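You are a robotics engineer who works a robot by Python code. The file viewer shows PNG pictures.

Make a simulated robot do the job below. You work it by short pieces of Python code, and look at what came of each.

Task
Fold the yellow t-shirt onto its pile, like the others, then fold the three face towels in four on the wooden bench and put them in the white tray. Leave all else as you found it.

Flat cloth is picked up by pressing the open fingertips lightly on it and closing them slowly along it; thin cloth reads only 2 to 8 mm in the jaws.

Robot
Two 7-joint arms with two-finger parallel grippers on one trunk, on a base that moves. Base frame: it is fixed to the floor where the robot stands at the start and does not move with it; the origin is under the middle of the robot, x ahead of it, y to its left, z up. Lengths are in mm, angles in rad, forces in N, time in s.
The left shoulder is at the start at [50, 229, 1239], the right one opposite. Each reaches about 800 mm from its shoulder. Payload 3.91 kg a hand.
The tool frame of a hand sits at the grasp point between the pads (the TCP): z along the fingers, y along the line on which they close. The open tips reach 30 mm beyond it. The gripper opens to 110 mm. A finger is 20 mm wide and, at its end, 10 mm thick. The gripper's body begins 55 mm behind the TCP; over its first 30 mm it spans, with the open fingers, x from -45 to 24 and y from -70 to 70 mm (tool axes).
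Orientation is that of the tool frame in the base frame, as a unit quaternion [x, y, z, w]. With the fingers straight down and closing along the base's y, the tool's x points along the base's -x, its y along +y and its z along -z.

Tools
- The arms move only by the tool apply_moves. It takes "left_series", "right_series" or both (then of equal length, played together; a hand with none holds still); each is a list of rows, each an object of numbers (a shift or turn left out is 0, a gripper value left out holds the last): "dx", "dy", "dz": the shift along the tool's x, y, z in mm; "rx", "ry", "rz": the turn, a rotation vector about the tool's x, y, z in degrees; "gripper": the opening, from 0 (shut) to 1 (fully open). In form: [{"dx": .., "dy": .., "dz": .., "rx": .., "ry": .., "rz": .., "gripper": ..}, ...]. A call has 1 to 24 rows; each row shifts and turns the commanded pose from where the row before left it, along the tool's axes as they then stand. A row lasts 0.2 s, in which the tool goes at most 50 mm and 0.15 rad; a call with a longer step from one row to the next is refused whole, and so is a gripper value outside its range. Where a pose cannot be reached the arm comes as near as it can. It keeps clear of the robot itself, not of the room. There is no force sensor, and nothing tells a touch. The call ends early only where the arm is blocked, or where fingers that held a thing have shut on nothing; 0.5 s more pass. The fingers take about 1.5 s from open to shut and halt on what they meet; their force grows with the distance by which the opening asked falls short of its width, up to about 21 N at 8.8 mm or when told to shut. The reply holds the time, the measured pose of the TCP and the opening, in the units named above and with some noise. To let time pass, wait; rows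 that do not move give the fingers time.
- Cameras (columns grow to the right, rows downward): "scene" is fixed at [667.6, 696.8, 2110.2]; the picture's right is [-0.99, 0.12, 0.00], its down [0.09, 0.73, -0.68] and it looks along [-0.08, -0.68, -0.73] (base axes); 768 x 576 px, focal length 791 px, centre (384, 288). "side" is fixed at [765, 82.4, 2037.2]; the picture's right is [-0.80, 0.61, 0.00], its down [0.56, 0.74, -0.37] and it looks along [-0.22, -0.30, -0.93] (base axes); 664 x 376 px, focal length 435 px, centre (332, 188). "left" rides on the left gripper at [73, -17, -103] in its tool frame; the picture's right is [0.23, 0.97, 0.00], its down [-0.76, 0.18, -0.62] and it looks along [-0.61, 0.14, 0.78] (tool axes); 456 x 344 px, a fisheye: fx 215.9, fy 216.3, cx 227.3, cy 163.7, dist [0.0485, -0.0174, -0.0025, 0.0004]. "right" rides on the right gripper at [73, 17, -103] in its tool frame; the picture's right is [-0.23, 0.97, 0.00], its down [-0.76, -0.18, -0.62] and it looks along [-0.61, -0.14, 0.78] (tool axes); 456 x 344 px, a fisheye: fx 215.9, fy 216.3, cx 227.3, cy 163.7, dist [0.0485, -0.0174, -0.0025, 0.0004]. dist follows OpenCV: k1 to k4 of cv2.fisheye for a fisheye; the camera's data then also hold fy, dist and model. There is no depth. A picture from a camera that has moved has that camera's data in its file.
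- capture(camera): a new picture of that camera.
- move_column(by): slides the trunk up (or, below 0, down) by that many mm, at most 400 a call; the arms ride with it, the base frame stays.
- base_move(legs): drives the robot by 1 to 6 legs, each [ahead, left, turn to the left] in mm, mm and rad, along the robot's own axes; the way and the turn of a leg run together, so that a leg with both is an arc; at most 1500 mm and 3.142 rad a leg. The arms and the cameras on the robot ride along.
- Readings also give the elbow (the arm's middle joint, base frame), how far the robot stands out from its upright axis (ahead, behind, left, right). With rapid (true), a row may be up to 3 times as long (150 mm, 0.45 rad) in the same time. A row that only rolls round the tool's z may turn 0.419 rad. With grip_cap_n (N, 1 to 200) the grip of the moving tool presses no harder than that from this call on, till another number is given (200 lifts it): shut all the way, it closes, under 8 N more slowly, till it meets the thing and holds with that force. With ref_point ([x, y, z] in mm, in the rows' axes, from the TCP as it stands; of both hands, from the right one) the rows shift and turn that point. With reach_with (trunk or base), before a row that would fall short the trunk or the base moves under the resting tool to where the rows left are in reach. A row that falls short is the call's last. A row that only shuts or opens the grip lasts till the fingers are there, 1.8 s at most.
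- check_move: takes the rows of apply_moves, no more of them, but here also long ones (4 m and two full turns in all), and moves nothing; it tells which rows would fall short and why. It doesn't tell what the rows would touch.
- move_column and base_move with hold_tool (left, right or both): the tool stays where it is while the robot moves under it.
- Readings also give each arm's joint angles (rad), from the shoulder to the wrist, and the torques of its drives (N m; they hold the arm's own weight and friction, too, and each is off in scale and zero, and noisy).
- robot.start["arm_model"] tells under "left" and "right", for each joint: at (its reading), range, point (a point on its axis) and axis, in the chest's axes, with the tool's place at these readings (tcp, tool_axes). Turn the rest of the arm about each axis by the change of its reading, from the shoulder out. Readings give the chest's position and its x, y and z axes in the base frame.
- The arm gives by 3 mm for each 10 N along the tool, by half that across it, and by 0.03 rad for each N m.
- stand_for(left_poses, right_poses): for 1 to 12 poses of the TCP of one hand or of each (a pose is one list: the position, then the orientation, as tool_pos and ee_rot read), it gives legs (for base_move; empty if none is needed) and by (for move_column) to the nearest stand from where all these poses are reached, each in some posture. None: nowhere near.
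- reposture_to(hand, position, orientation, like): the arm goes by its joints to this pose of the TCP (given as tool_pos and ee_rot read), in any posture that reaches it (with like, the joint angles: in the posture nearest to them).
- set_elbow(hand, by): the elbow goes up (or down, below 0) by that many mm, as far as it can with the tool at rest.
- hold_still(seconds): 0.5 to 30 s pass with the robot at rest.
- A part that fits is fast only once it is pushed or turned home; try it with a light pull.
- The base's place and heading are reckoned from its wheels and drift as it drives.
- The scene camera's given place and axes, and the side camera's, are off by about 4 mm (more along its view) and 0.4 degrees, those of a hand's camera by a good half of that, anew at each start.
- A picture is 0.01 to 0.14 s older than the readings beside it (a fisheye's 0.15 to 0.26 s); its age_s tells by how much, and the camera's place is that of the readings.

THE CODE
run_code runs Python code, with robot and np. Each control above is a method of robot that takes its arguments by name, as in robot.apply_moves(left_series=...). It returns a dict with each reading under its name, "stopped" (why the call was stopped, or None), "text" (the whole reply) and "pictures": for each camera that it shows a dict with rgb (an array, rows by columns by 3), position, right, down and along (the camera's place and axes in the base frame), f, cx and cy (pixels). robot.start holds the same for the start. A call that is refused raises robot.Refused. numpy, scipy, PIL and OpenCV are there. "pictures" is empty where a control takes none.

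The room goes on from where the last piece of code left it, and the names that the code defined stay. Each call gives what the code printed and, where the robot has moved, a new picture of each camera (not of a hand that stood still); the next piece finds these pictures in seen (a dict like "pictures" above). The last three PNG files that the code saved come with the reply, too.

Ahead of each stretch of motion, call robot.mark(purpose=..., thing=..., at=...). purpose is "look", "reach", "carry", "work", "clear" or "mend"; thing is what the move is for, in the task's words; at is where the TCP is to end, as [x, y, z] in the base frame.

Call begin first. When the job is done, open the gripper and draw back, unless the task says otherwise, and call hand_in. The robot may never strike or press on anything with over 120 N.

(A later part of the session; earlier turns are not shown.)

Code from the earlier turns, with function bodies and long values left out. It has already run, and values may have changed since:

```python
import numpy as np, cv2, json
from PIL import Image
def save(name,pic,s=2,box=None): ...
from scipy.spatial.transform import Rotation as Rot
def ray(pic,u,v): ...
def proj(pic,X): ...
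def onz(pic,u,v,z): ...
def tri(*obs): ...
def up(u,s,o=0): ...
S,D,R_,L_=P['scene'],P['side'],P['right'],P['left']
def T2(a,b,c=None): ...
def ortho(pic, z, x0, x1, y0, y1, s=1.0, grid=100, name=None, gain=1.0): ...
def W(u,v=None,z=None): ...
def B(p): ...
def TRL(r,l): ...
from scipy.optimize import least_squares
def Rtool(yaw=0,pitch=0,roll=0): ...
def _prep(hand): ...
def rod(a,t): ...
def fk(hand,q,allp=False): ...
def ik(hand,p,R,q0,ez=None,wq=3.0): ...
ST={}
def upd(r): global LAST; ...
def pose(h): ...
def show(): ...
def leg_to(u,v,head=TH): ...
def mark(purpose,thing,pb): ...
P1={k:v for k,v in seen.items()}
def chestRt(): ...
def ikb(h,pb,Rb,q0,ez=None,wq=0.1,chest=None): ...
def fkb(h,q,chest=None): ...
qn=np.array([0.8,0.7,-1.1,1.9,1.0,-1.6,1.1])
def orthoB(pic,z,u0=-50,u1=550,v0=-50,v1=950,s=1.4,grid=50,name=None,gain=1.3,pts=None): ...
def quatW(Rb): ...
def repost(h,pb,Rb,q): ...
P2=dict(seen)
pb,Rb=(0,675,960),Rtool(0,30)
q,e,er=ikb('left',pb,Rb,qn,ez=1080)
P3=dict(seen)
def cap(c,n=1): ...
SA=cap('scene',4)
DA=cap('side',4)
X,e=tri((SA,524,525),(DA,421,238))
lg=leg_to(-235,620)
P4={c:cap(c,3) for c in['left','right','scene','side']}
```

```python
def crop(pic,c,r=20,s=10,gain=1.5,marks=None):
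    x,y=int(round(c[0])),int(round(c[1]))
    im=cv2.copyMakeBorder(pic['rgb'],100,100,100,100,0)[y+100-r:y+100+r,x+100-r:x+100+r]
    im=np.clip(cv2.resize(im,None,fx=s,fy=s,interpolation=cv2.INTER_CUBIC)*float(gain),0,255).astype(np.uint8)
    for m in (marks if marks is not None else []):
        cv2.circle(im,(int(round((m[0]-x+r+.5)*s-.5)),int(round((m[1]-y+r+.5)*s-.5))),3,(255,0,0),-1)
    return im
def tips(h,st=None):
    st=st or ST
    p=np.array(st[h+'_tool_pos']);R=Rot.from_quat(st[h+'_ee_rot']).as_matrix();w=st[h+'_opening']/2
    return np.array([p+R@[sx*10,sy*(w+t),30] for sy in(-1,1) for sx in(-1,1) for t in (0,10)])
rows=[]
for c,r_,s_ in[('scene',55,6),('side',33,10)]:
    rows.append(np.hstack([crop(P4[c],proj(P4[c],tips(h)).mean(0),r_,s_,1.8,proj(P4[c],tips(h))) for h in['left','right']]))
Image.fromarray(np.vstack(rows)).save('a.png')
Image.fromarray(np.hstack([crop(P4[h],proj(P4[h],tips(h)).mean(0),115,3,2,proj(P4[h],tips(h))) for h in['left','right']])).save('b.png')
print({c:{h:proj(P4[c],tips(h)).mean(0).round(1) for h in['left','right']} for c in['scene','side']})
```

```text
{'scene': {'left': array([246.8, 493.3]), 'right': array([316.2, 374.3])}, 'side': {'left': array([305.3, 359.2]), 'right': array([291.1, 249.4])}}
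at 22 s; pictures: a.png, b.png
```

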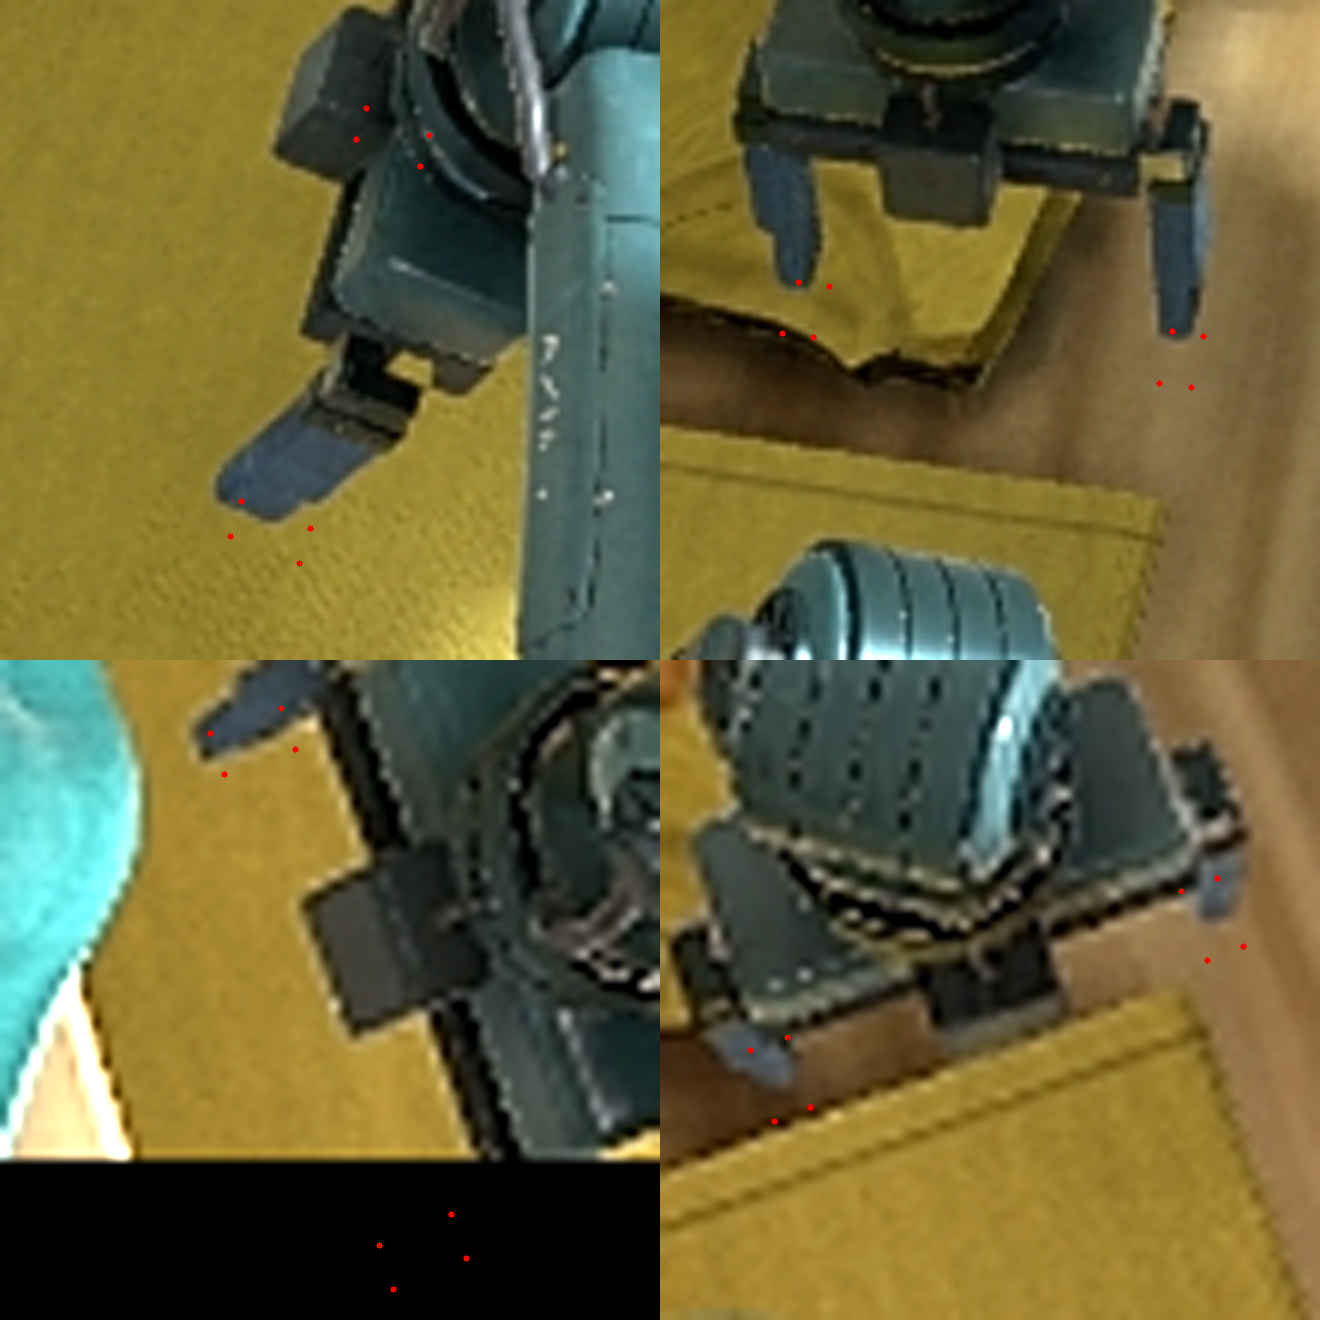

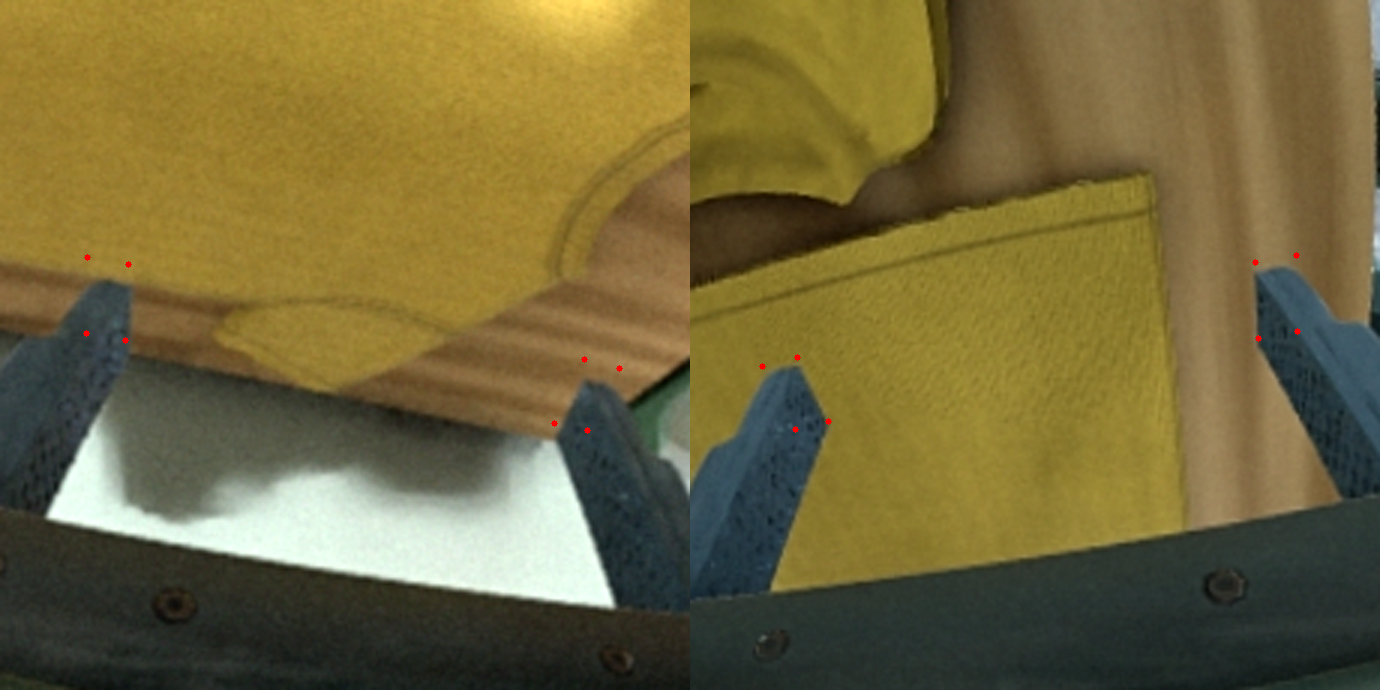

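```python
def o2p(pic,c,r,z=803,s=1.4,u1=550,v1=950): return proj(pic,W(u1-r/s,v1-c/s,z))
OBS=[]  # (shot key, feature, px)
SHOT={'S':(S,'scene',0),'D':(D,'side',0),'R0':(R_,'right',0),'L0':(L_,'left',0),'R1':(P1['right'],'right',1),'L1':(P1['left'],'left',1),'L3':(P3['left'],'left',1),'L4':(P4['left'],'left',2),'R4':(P4['right'],'right',2)}
def addo(k,d):
    for f,(c,r) in d.items(): OBS.append((k,f,o2p(SHOT[k][0],c,r)))
def addp(k,d,s):
    for f,(c,r) in d.items(): OBS.append((k,f,np.array([up(c,s),up(r,s)])))
addo('S',dict(HN=(785,629),AN=(459,631),SN1=(480,683),SN2=(362,756),BFR=(1347,771)))
addo('R1',dict(HN=(776,641),HF=(781,232),SN1=(476,686),SN2=(364,758),BFR=(1335,788),BFL=(97,767),BBL=(100,93),BBR=(1340,108)))
addo('L1',dict(HN=(747,641),HF=(755,234),SN1=(453,689),SN2=(340,762),SF2=(349,103),SF1=(452,166),BFL=(60,779),BFR=(1300,790),BBL=(62,93)))
addo('L3',dict(HN=(753,645),SN1=(455,688),SN2=(337,763),AN=(433,643),BFL=(60,775),SF2=(347,97)))
addo('L4',dict(HF=(767,235),SF1=(463,160),SF2=(358,95)))
addo('R4',dict(HN=(754,633),HF=(752,216)))
addp('D',dict(BFR=(596,250),HN=(620,498),SN1=(699,632),SN2=(757,680),AN=(678,653),f1=(373,122),f2=(311,371),f3=(267,605),f4=(415,483),f5=(540,566)),2)
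addp('S',dict(f1=(623,197),f2=(401,352),f3=(210,520),f4=(423,484),f5=(486,605)),2)
addp('R0',dict(BFR=(468,211),HN=(800,309),SN1=(971,297),SN2=(1037,270),BFL=(1152,285),BBR=(501,529),HF=(769,497)),3)
addp('L0',dict(BFR=(222,172),BFL=(800,435),BBR=(189,440),SN2=(677,391),SN1=(603,391)),3)
TIPO=[('S',tips('left')[4:].mean(0),proj(S,tips('left')[4:].mean(0))+[-3.7,-6]),('S',tips('right').mean(0),proj(S,tips('right').mean(0))+[-1,-7]),('D',tips('left')[:4].mean(0),proj(D,tips('left')[:4].mean(0))+[-1.2,-1.6]),('D',tips('right').mean(0),proj(D,tips('right').mean(0))+[-.8,-3.2])]
def adj(pic,d):  # d: translation and rotvec in camera axes
    Rc=np.stack([pic['right'],pic['down'],pic['along']],1);Rn=Rc@Rot.from_rotvec(d[3:]).as_matrix()
    p=dict(pic);p['position']=pic['position']+Rc@d[:3];p['right'],p['down'],p['along']=Rn.T;return p
def odo(pic,d):
    Rz=Rot.from_rotvec([0,0,d[2]]).as_matrix();c=np.array([300,100,0.])
    p=dict(pic);p['position']=Rz@(pic['position']-c)+c+[d[0],d[1],0]
    for k in['right','down','along']:p[k]=Rz@pic[k]
    return p
FE=sorted({o[1] for o in OBS});HS=[k for k in SHOT if k not in'SD']
def unpack(x):
    m={c:x[6*i:6*i+6] for i,c in enumerate(['scene','side','left','right'])}
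    od=[x[24:27],x[27:30],np.zeros(3)];z0=x[30]
    sh={k:x[31+6*i:37+6*i] for i,k in enumerate(HS)};n=31+6*len(HS)
    F={f:x[n+3*i:n+3*i+3] for i,f in enumerate(FE)}
    C={k:odo(adj(adj(p,m[c]),sh.get(k,np.zeros(6))),od[o]) for k,(p,c,o) in SHOT.items()}
    return m,od,z0,sh,F,C
def res(x):
    m,od,z0,sh,F,C=unpack(x);r=[]
    for k,f,px in OBS: r.append((proj(C[k],F[f])-px)/0.6)
    for k,X,px in TIPO: r.append((proj(C[k],X)-px)/1.5)
    for c in m: r.append(m[c]/(np.array([4,4,6,.007,.007,.007]) if c in('scene','side') else np.array([2.5,2.5,3.5,.005,.005,.005])))
    r+= [od[0]/[15,15,.015],od[1]/[6,6,.008]]
    for k in sh: r.append(sh[k]/[2,2,2,.005,.005,.005])
    for f in FE:
        if f[0]!='f': r.append([(F[f][2]-z0-(0 if f[0]=='B' else 1.5))/.3])
    return np.concatenate(r)
x0=np.zeros(31+6*len(HS)+3*len(FE));x0[30]=808
for i,f in enumerate(FE):
    k,_,px=[o for o in OBS if o[1]==f][0];x0[31+6*len(HS)+3*i:][:3]=onz(SHOT[k][0],*px,1250 if f[0]=='f' else 808)
sol=least_squares(res,x0,loss='soft_l1',x_scale='jac')
m,od,z0,sh,F,C=unpack(sol.x);CM,COD=m,od
print('z0',z0,'sd',np.sqrt(np.linalg.inv(sol.jac.T@sol.jac)[30,30]),'rms',np.sqrt(np.mean(res(sol.x)**2)))
np.set_printoptions(suppress=True,precision=3,linewidth=160)
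print(m,od)
for f in FE: print(f,B(F[f]).round(1))
for k in sh: print(k,sh[k])
```

```text
z0 804.6479061699371 sd 2.860273775021035 rms 0.5891202683028378
{'scene': array([ 2.183,  0.415,  3.687, -0.01 ,  0.001, -0.002]), 'side': array([-0.518,  2.237,  4.363, -0.004,  0.004,  0.001]), 'left': array([ 0.249,  1.1  ,  0.064, -0.   , -0.001, -0.003]), 'right': array([ 1.104, -1.196, -1.555,  0.003,  0.013,  0.003])} [array([ 1.184,  0.312, -0.005]), array([-0.964, -3.687,  0.004]), array([0., 0., 0.])]
AN [ 91.9 636.7 806.1]
BBL [483.3 902.2 804.6]
BBR [471.9  10.8 804.6]
BFL [ -5.4 900.  804.6]
BFR [ -9.4  12.8 804.6]
HF [382.9 408.4 806.2]
HN [ 92.8 407.7 806.1]
SF1 [432.5 624.  806.2]
SF2 [477.4 698.8 806.2]
SN1 [ 56.9 621.4 806.2]
SN2 [  5.1 704.7 806.1]
f1 [ 224.5    2.8 1221.4]
f2 [ 349.   290.2 1245.9]
f3 [ 438.9  491.3 1230.6]
f4 [ 285.4  431.8 1237.1]
f5 [ 199.9  547.3 1239. ]
R0 [ 0.351  0.11   0.282  0.     0.003 -0.   ]
L0 [-0.308 -0.017 -0.271  0.001 -0.005  0.004]
R1 [ 0.193  0.089 -0.379  0.     0.004  0.   ]
L1 [-0.024  0.05  -0.733  0.    -0.001 -0.   ]
L3 [-0.619  0.358  0.268 -0.    -0.001 -0.005]
L4 [ 1.277  0.262  0.763 -0.     0.008 -0.002]
R4 [ 0.112 -0.997 -0.366  0.002 -0.001  0.003]
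at 22 s; pictures: none, as the robot has not moved
```

```python
def cal(pic,c):
    p=adj(pic,CM[c])
    return odo(p,COD[0]) if c in('scene','side') else p
def shot(c,n=2): return cal(cap(c,n),c)
SAc,DAc=cal(SA,'scene'),cal(DA,'side')
ZB=805
ims=[]
for z in (835,845):
    ims.append(np.hstack([orthoB(p,z,110,390,120,420,1.6,gain=g) for p,g in[(SAc,1.8),(C['R1'],1.4),(C['R4'],1.8)]]))
Image.fromarray(np.vstack(ims)).save('a.png')
save('b.png',np.clip(P2['right']['rgb']*2.2,0,255).astype(np.uint8),6,(0,0,160,200))
save('c.png',np.clip(P3['left']['rgb']*2.2,0,255).astype(np.uint8),8,(0,50,120,160))
```

```text
at 22 s; pictures: a.png, b.png, c.png
```

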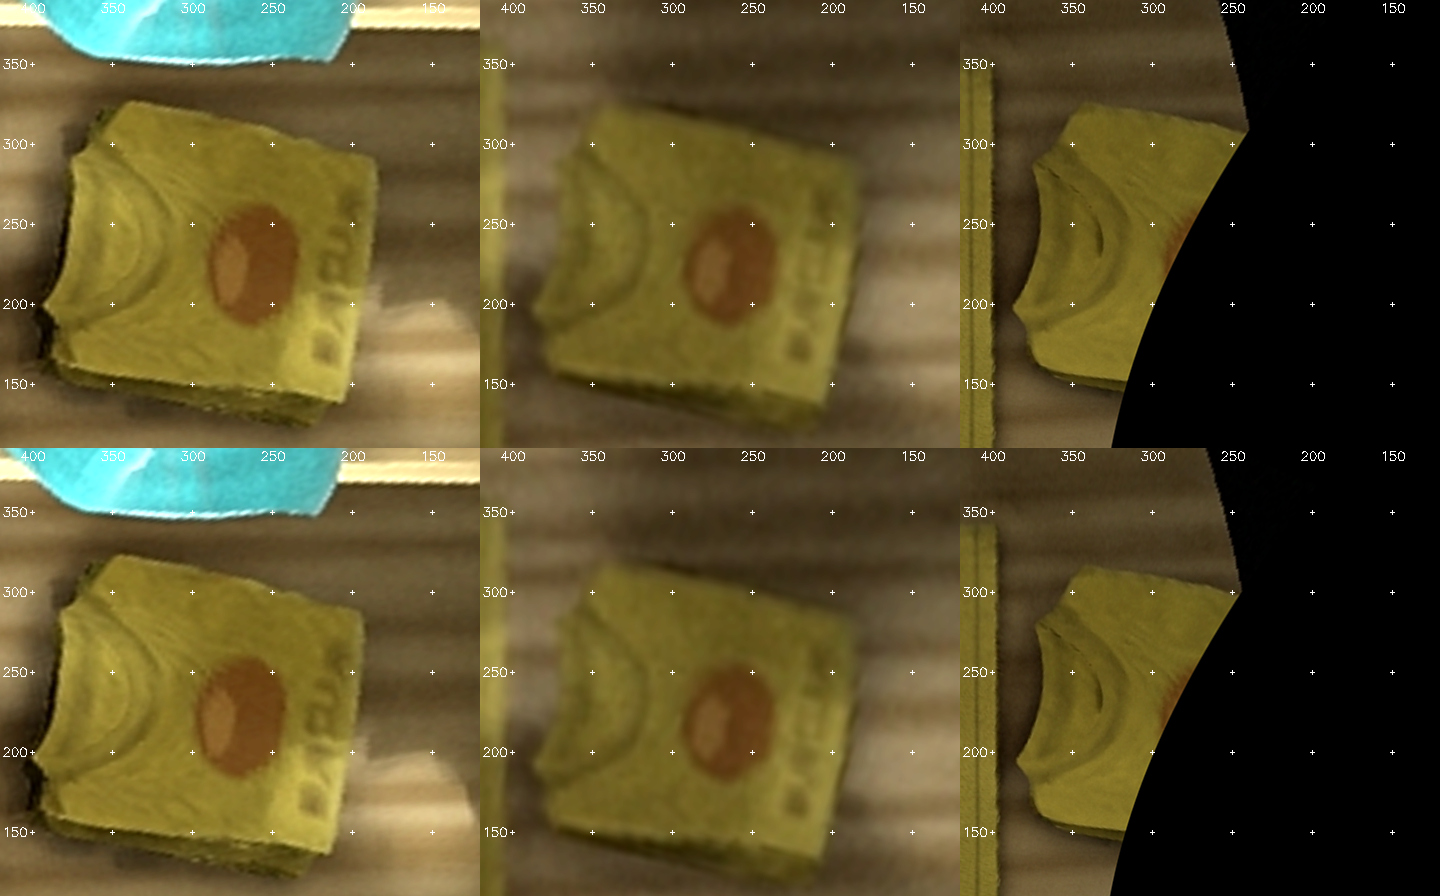

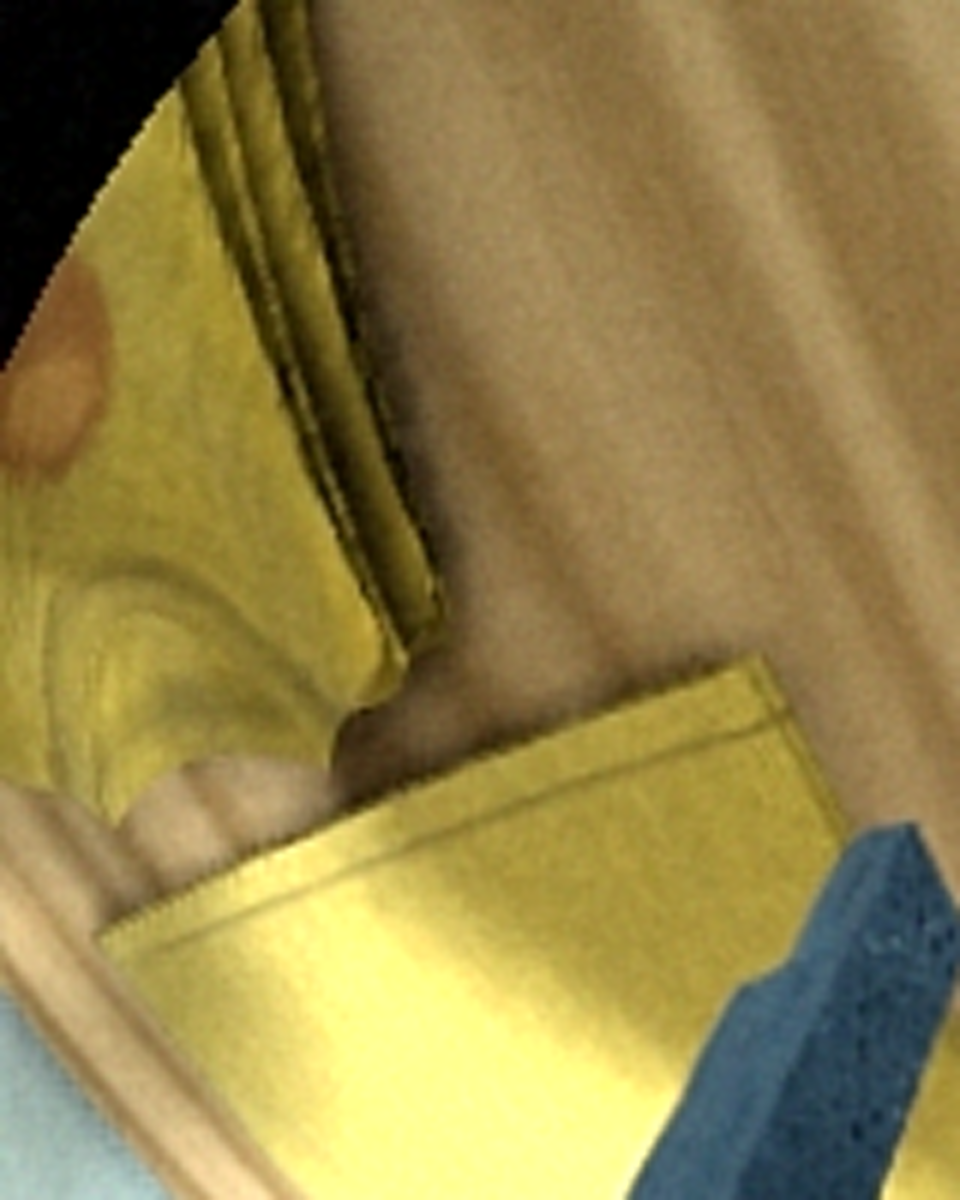

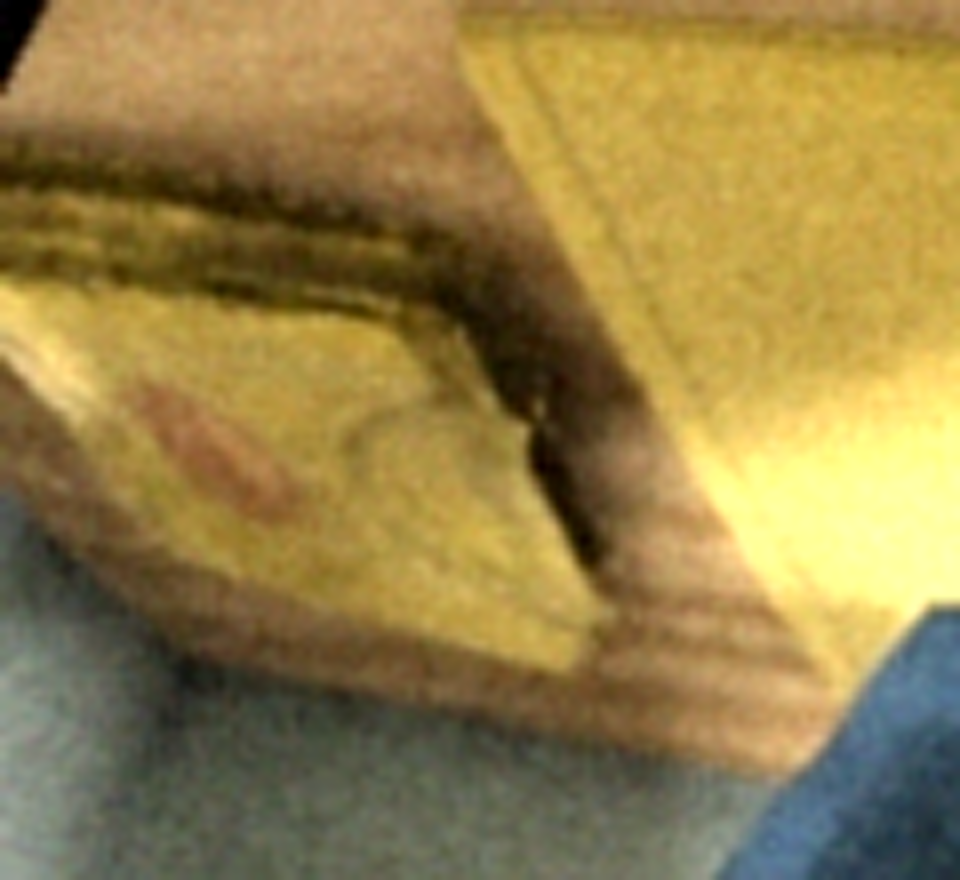

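```python
from scipy.interpolate import PchipInterpolator
CMD={}
def sync(hs=('left','right')):
    for h in hs:
        p,R=pose(h);CMD[h]=[p,R,CMD[h][2] if h in CMD else ST[h+'_opening']]
sync()
def path(h,wps,start=None):
    """wps: list of (n_rows,p,R,open_mm); None keeps. smooth (pchip) through the waypoints. returns rows of absolute poses"""
    p0,R0,g0=start or CMD[h];T=[0];Ps=[np.array(p0,float)];Rs=[R0];G=[g0]
    for n,p,R,g in wps:
        T.append(T[-1]+n);Ps.append(Ps[-1] if p is None else np.array(p,float));Rs.append(Rs[-1] if R is None else R);G.append(G[-1] if g is None else g)
    ts=np.arange(1,T[-1]+1)
    Pp=PchipInterpolator(T,np.array(Ps))(ts) if len(T)>2 else np.array([Ps[0]+(Ps[1]-Ps[0])*t/T[-1] for t in ts])
    out=[]
    for t,p in zip(ts,Pp):
        i=np.searchsorted(T,t)-1;s=(t-T[i])/(T[i+1]-T[i])
        R=Rs[i]@Rot.from_rotvec(s*Rot.from_matrix(Rs[i].T@Rs[i+1]).as_rotvec()).as_matrix()
        out.append([p,R,G[i]+s*(G[i+1]-G[i])])
    return out
def torows(h,seq,start=None):
    p,R,g=start or CMD[h];rows=[]
    for p1,R1,g1 in seq:
        d=R.T@(p1-p);rv=Rot.from_matrix(R.T@R1).as_rotvec(degrees=True)
        row=dict(dx=d[0],dy=d[1],dz=d[2],rx=rv[0],ry=rv[1],rz=rv[2])
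        if abs(g1-g)>1e-6: row['gripper']=min(1,max(0,g1/110))
        rows.append({k:float(v) for k,v in row.items()});p,R,g=p1,R1,g1
    return rows
def stats(rows): return (round(max(np.linalg.norm([r['dx'],r['dy'],r['dz']]) for r in rows),1),round(np.radians(max(np.linalg.norm([r['rx'],r['ry'],r['rz']]) for r in rows)),3))
def chk(left=None,right=None):
    a={}
    for h,s in(('left',left),('right',right)):
        if s: a[h+'_series']=torows(h,s);print(h,len(s),stats(a[h+'_series']))
    n=max(len(v) for v in a.values())
    if n>24:
        k=int(np.ceil(n/24));a={h+'_series':torows(h,s[::-1][::k][::-1]) for h,s in(('left',left),('right',right)) if s}
    print(robot.check_move(**a)['text'])
HIST=[]
def run(left=None,right=None,quiet=False,**kw):
    seqs={h:s for h,s in(('left',left),('right',right)) if s}
    n=max(len(s) for s in seqs.values())
    for h in seqs: seqs[h]=seqs[h]+[seqs[h][-1]]*(n-len(seqs[h]))
    for h,s in seqs.items():
        a,b=stats(torows(h,s));assert a<=50 and (b<=0.15 or kw.get('roll')),(h,a,b)
    kw.pop('roll',None)
    for i in range(0,n,24):
        r=upd(robot.apply_moves(**{h+'_series':torows(h,s[i:i+24]) for h,s in seqs.items()},**kw))
        for h,s in seqs.items(): CMD[h]=list(s[min(i+24,n)-1])
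        HIST.append(dict(ST))
        extra=[l for l in r['text'].split('\n') if not any(l.startswith(k) for k in ST)]
        if extra and not r['stopped']: print('NOTE',extra)
        if r['stopped']:
            sync();return False
    if not quiet:
        for h in seqs:
            p,R=pose(h);print(h,'at',p.round(1),'err',(p-CMD[h][0]).round(1),'rot',Rot.from_matrix(R@CMD[h][1].T).as_rotvec().round(3),'open',ST[h+'_opening'],'elb',B(ST[h+'_elbow']).round(),'q',np.round(ST[h+'_joint angles'],2),'tq',ST[h+'_joint torques'])
        print('t',ST['time_s'],'chest',B(ST['chest position']).round())
    return True
l=path('left',[(8,(75,688,895),Rtool(-62,9),50),(4,(42,690,850),Rtool(-90,0),36)])
r_=path('right',[(8,(122,420,880),Rtool(90,0),45),(4,(117,421,850),None,34)])
chk(l,r_)
mark('reach','yellow t-shirt',(42,690,850))
run(l,r_)
```

```text
left 12 (np.float64(17.9), np.float64(0.143))
right 12 (np.float64(9.5), np.float64(0.001))
every row is in reach
left at [ 42.3 689.6 849.7] err [ 0.3 -0.4 -0.3] rot [-0.002 -0.003 -0.001] open 36.5 elb [  14.  986. 1084.] q [ 0.99  0.52 -1.65  2.    0.95 -1.46 -0.04] tq [9.42, 0.34, 5.16, 3.26, 0.05, 0.06, 0.1]
right at [116.6 420.1 850. ] err [-0.4 -0.9  0. ] rot [0.    0.    0.005] open 34.1 elb [ -71.  186. 1058.] q [ 0.64  0.78 -1.07  1.89  0.92 -1.55 -0.62] tq [8.9, 4.25, 4.15, 3.77, 0.0, 0.03, 0.04]
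t 24.4 chest [-268.  619. 1239.]
at 24 s; pictures: scene, right, left, side
```

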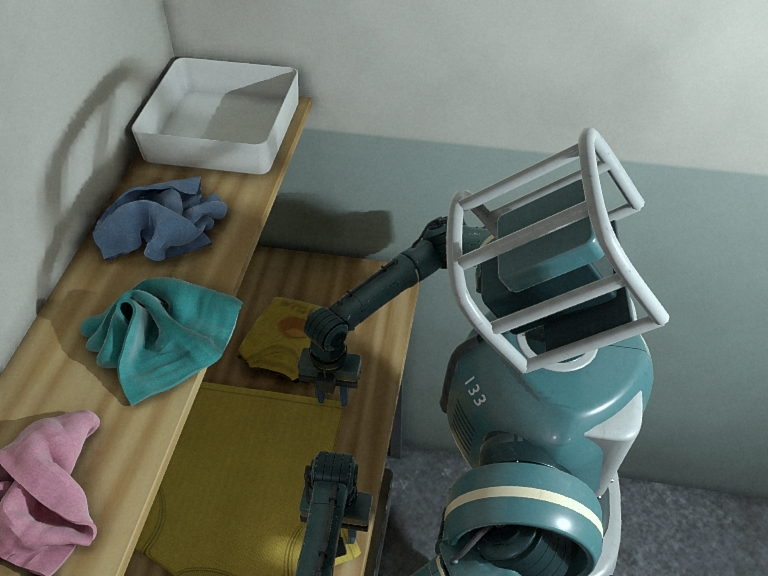

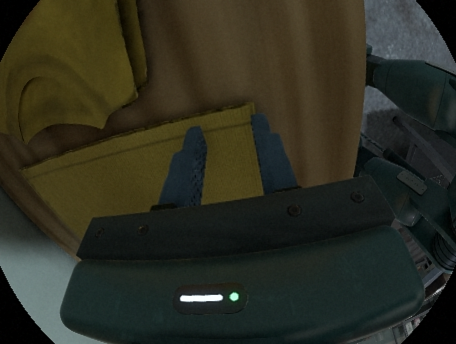

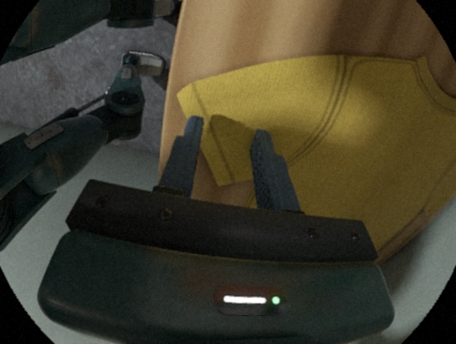

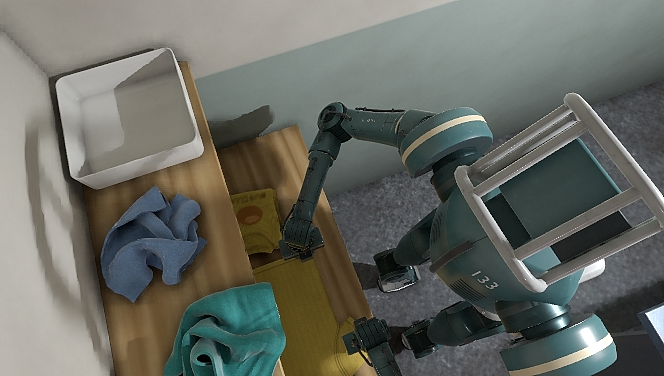

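```python
P5={h:shot(h,3) for h in['left','right']}
def foot(h,z=None,p=None,w=None):
    p0,R=pose(h);p=p0 if p is None else np.array(p,float);w=(ST[h+'_opening'] if w is None else w)/2
    pts=np.array([p+R@[sx*10,sy*(w+t),30] for sy in(-1,1) for sx in(-1,1) for t in (0,10)])
    if z is not None: pts[:,2]=z
    return pts
a=orthoB(P5['left'],806,-20,220,590,820,3,gain=1.6,pts=foot('left'))
b=orthoB(P5['right'],806,40,280,330,560,3,gain=2,pts=foot('right'))
Image.fromarray(np.hstack([a,b])).save('a.png')
print('hem width seen',B(onz(P5['right'],254,102,806)),B(onz(P5['right'],21,170,806)))
```

```text
hem width seen [ 90.743 408.849 806.   ] [371.751 412.097 806.   ]
at 24 s; pictures: a.png
```

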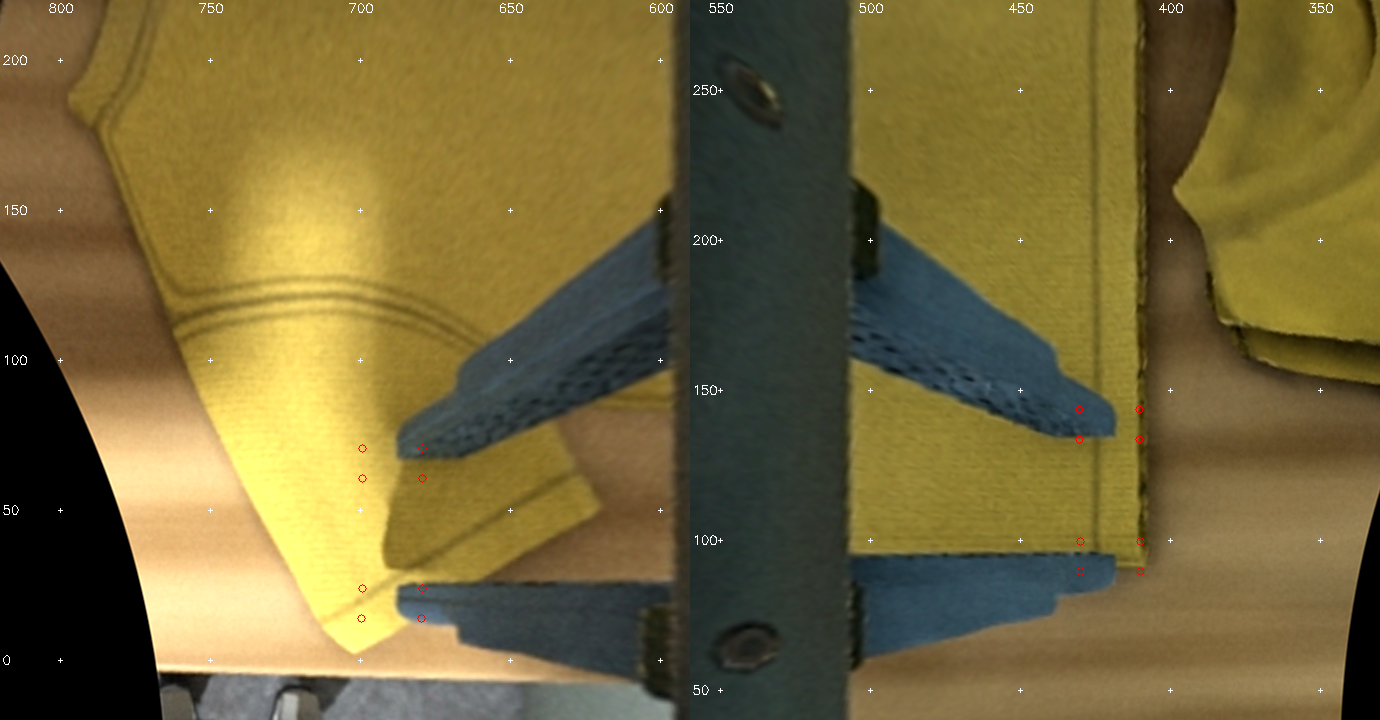

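```python
def jac(h,q):
    t,R,pts,axs=fkb(h,q);return np.array([np.cross(axs[i],t-pts[i]) for i in range(7)]).T/1000
def dF(h,a,b=None):
    b=b or ST;J=jac(h,np.array(b[h+'_joint angles']))
    dt=np.array(b[h+'_joint torques'])-np.array(a[h+'_joint torques'])
    return (-np.linalg.lstsq(J.T,dt,rcond=None)[0]).round(1)   # force on the tool, bench axes
A0=dict(ST)
mark('reach','yellow t-shirt',(42,690,830))
run(path('left',[(2,(42,690,835),None,None),(1,(42,690,830),None,None)]),path('right',[(2,(117,421,835),None,None),(1,(117,421,830),None,None)]))
print(dF('left',A0),dF('right',A0))
```

```text
left at [ 42.  689.9 832.8] err [-0.  -0.1  2.8] rot [-0.002 -0.003  0.004] open 36.2 elb [  10.  984. 1077.] q [ 0.96  0.52 -1.66  1.96  0.92 -1.42 -0.05] tq [7.33, -0.52, 3.62, 1.93, 0.03, 0.23, 0.01]
right at [117.4 420.6 833.6] err [ 0.4 -0.4  3.6] rot [ 0.001 -0.006  0.004] open 34.1 elb [ -73.  189. 1053.] q [ 0.62  0.76 -1.09  1.85  0.89 -1.51 -0.64] tq [6.6, 3.23, 2.48, 2.92, 0.1, 0.26, 0.07]
t 25.3 chest [-269.  620. 1239.]
[-0.6  3.4  9.1] [-0.4 -2.2  7.3]
at 25 s; pictures: scene, right, left, side
```

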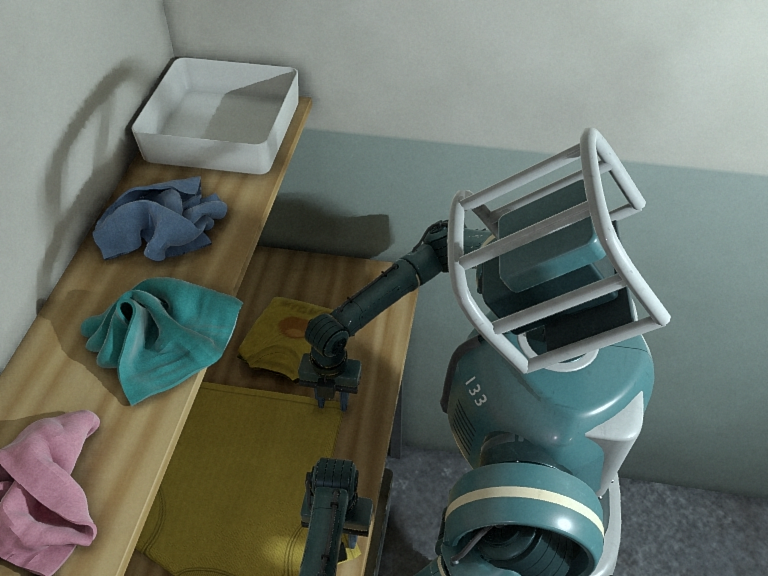

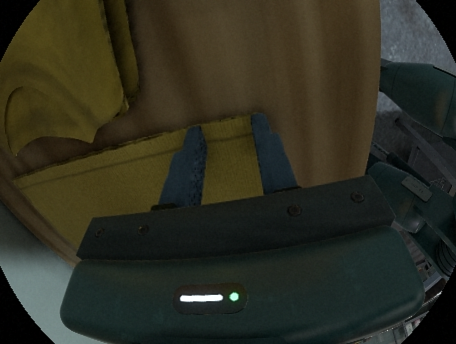

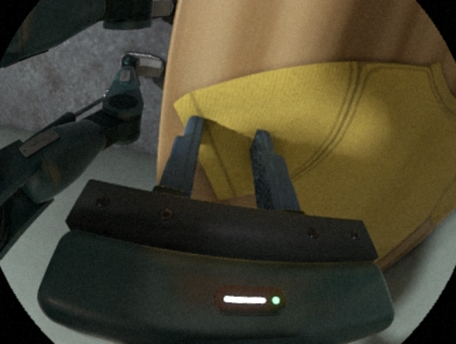

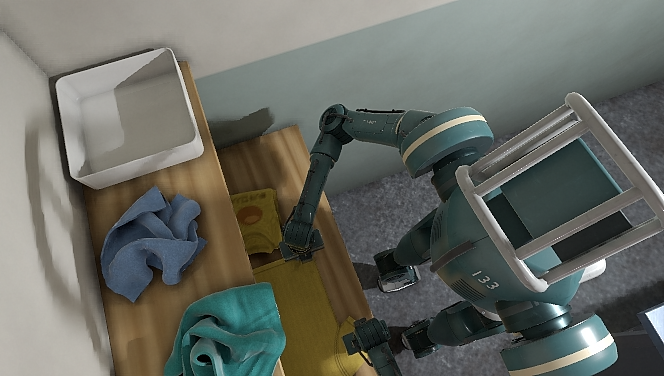

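```python
mark('work','yellow t-shirt',(38,690,865))
l=path('left',[(6,None,None,0),(2,None,None,None),(3,(38,690,865),None,None)])
r_=path('right',[(6,None,None,0),(2,None,None,None),(3,(113,421,865),None,None)])
run(l,r_)
def hands(name='a.png',s=3,gain=1.7,box=(110,30,350,230)):
    ps=[cap(h,2) for h in['left','right']]
    Image.fromarray(np.hstack([cv2.resize(np.clip(p['rgb'][box[1]:box[3],box[0]:box[2]]*gain,0,255).astype(np.uint8),None,fx=s,fy=s,interpolation=cv2.INTER_CUBIC) for p in ps])).save(name)
hands()
```

```text
left at [ 38.2 689.9 865.7] err [ 0.2 -0.1  0.7] rot [-0.002 -0.003 -0.002] open 3.6 elb [  17.  988. 1091.] q [ 1.02  0.53 -1.64  2.05  0.98 -1.49 -0.01] tq [9.23, -0.44, 4.95, 2.85, 0.09, 0.01, -0.01]
right at [112.5 420.4 865.7] err [-0.5 -0.6  0.7] rot [-0.     0.003  0.002] open 4.1 elb [ -70.  181. 1062.] q [ 0.65  0.8  -1.05  1.94  0.94 -1.59 -0.6 ] tq [9.62, 3.44, 4.32, 3.18, 0.12, -0.12, 0.01]
t 34.0 chest [-268.  619. 1238.]
at 34 s; pictures: scene, right, left, side, a.png
```

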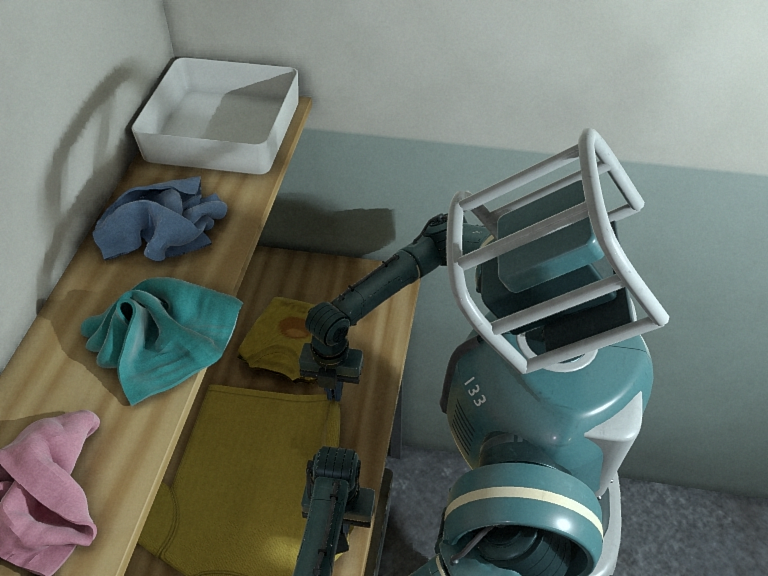

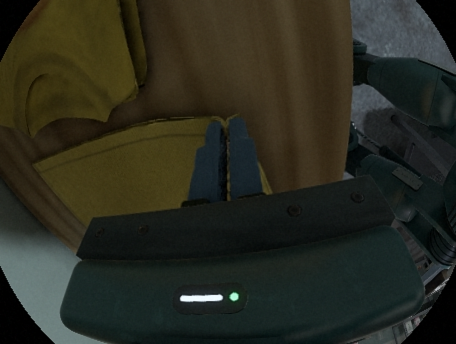

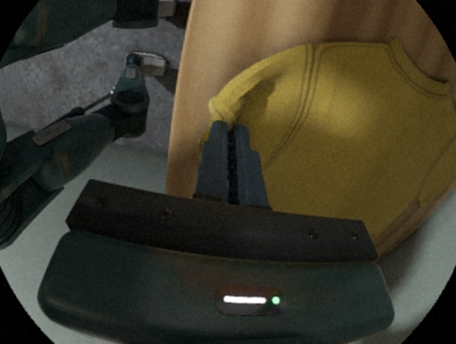

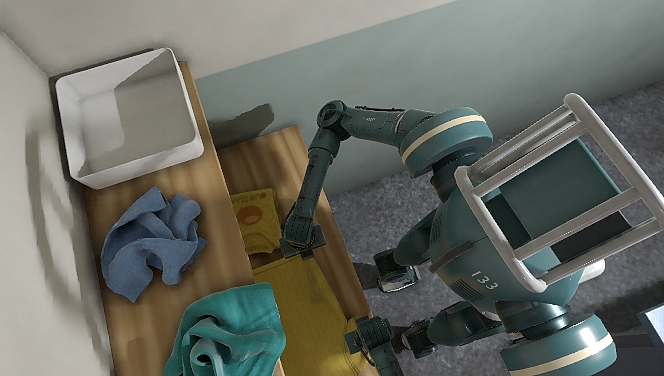

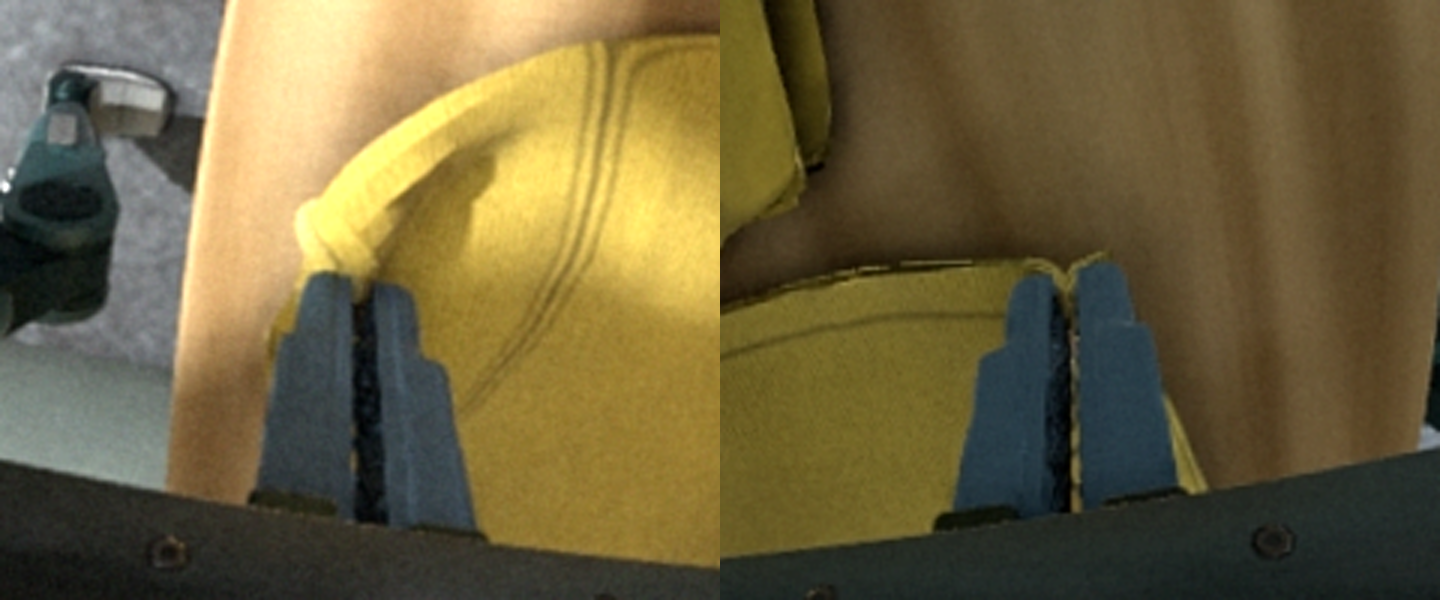

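```python
def top(name='a.png',z=805,u0=-50,u1=500,v0=150,v1=920,s=1.8,cam='scene',gain=1.6,pts=None):
    p=shot(cam,2);orthoB(p,z,u0,u1,v0,v1,s,name=name,gain=gain,pts=pts);return p
top('a.png');
a=orthoB(shot('left'),805,-20,480,590,850,1.8,gain=1.6)
b=orthoB(shot('right'),805,-20,480,330,590,1.8,gain=2)
Image.fromarray(np.hstack([a,b])).save('b.png')
```

```text
at 34 s; pictures: a.png, b.png
```

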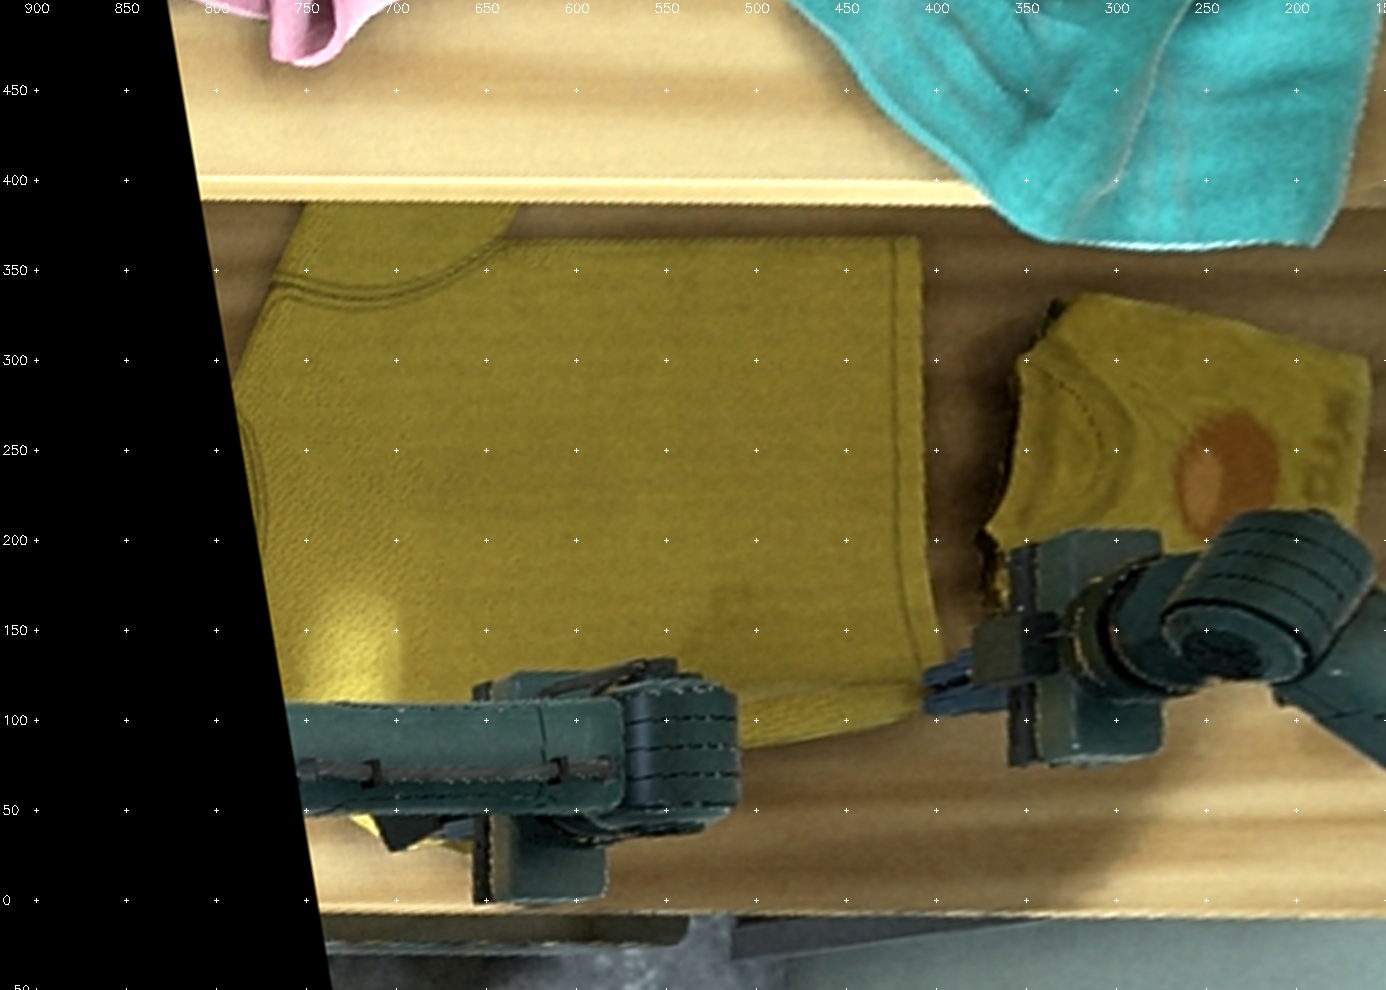

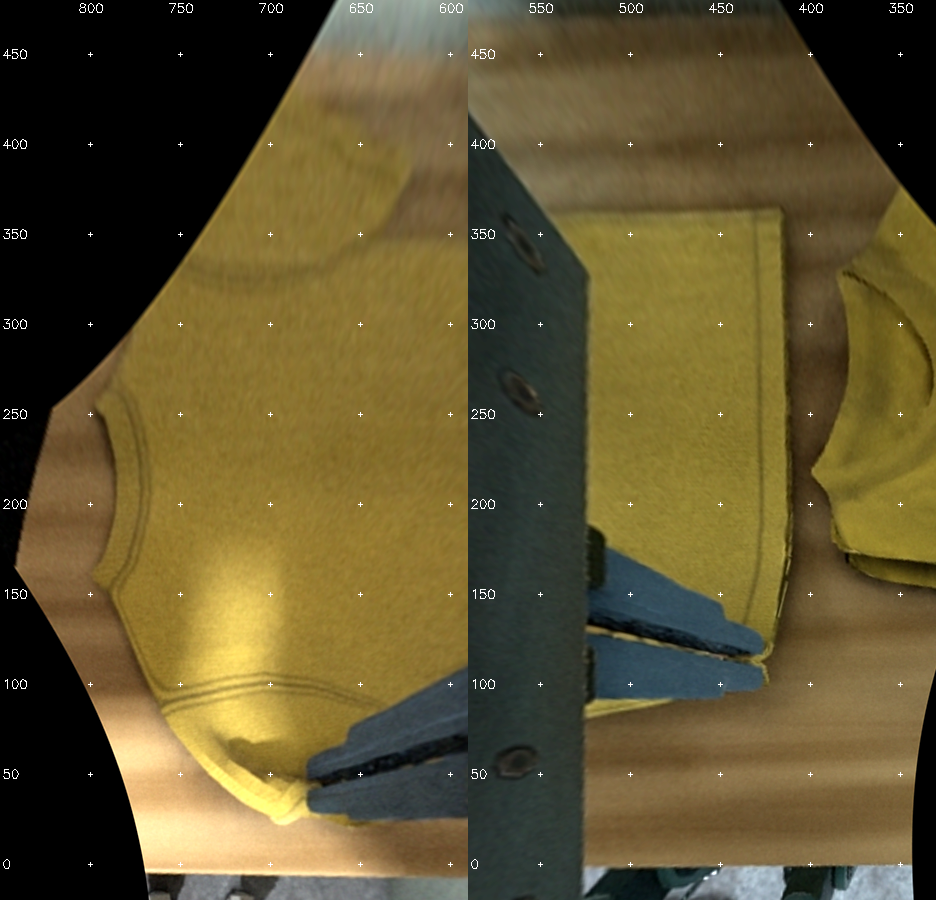

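```python
mark('work','yellow t-shirt',(-20,690,930))
l=path('left',[(7,(-20,690,928),None,None)])
r_=path('right',[(7,(29,421,880),None,None)])
chk(l,r_);run(l,r_)
top('a.png');
```

```text
left 7 (np.float64(12.2), np.float64(0.0))
right 7 (np.float64(12.2), np.float64(0.0))
every row is in reach
left at [-20.3 690.3 928.7] err [-0.3  0.3  0.7] rot [-0.001 -0.004 -0.002] open 3.6 elb [  24.  987. 1100.] q [ 1.05  0.52 -1.6   2.33  1.04 -1.67  0.2 ] tq [8.89, -0.64, 4.7, 2.72, 0.11, 0.03, -0.01]
right at [ 28.7 419.6 880.1] err [-0.3 -1.4  0.1] rot [ 0.001  0.002 -0.001] open 4.1 elb [-109.  152. 1071.] q [ 0.53  0.93 -1.07  2.25  0.89 -1.61 -0.42] tq [6.84, 4.1, 3.57, 3.55, 0.12, -0.06, -0.01]
t 36.1 chest [-268.  619. 1238.]
at 36 s; pictures: scene, right, left, side, a.png
```

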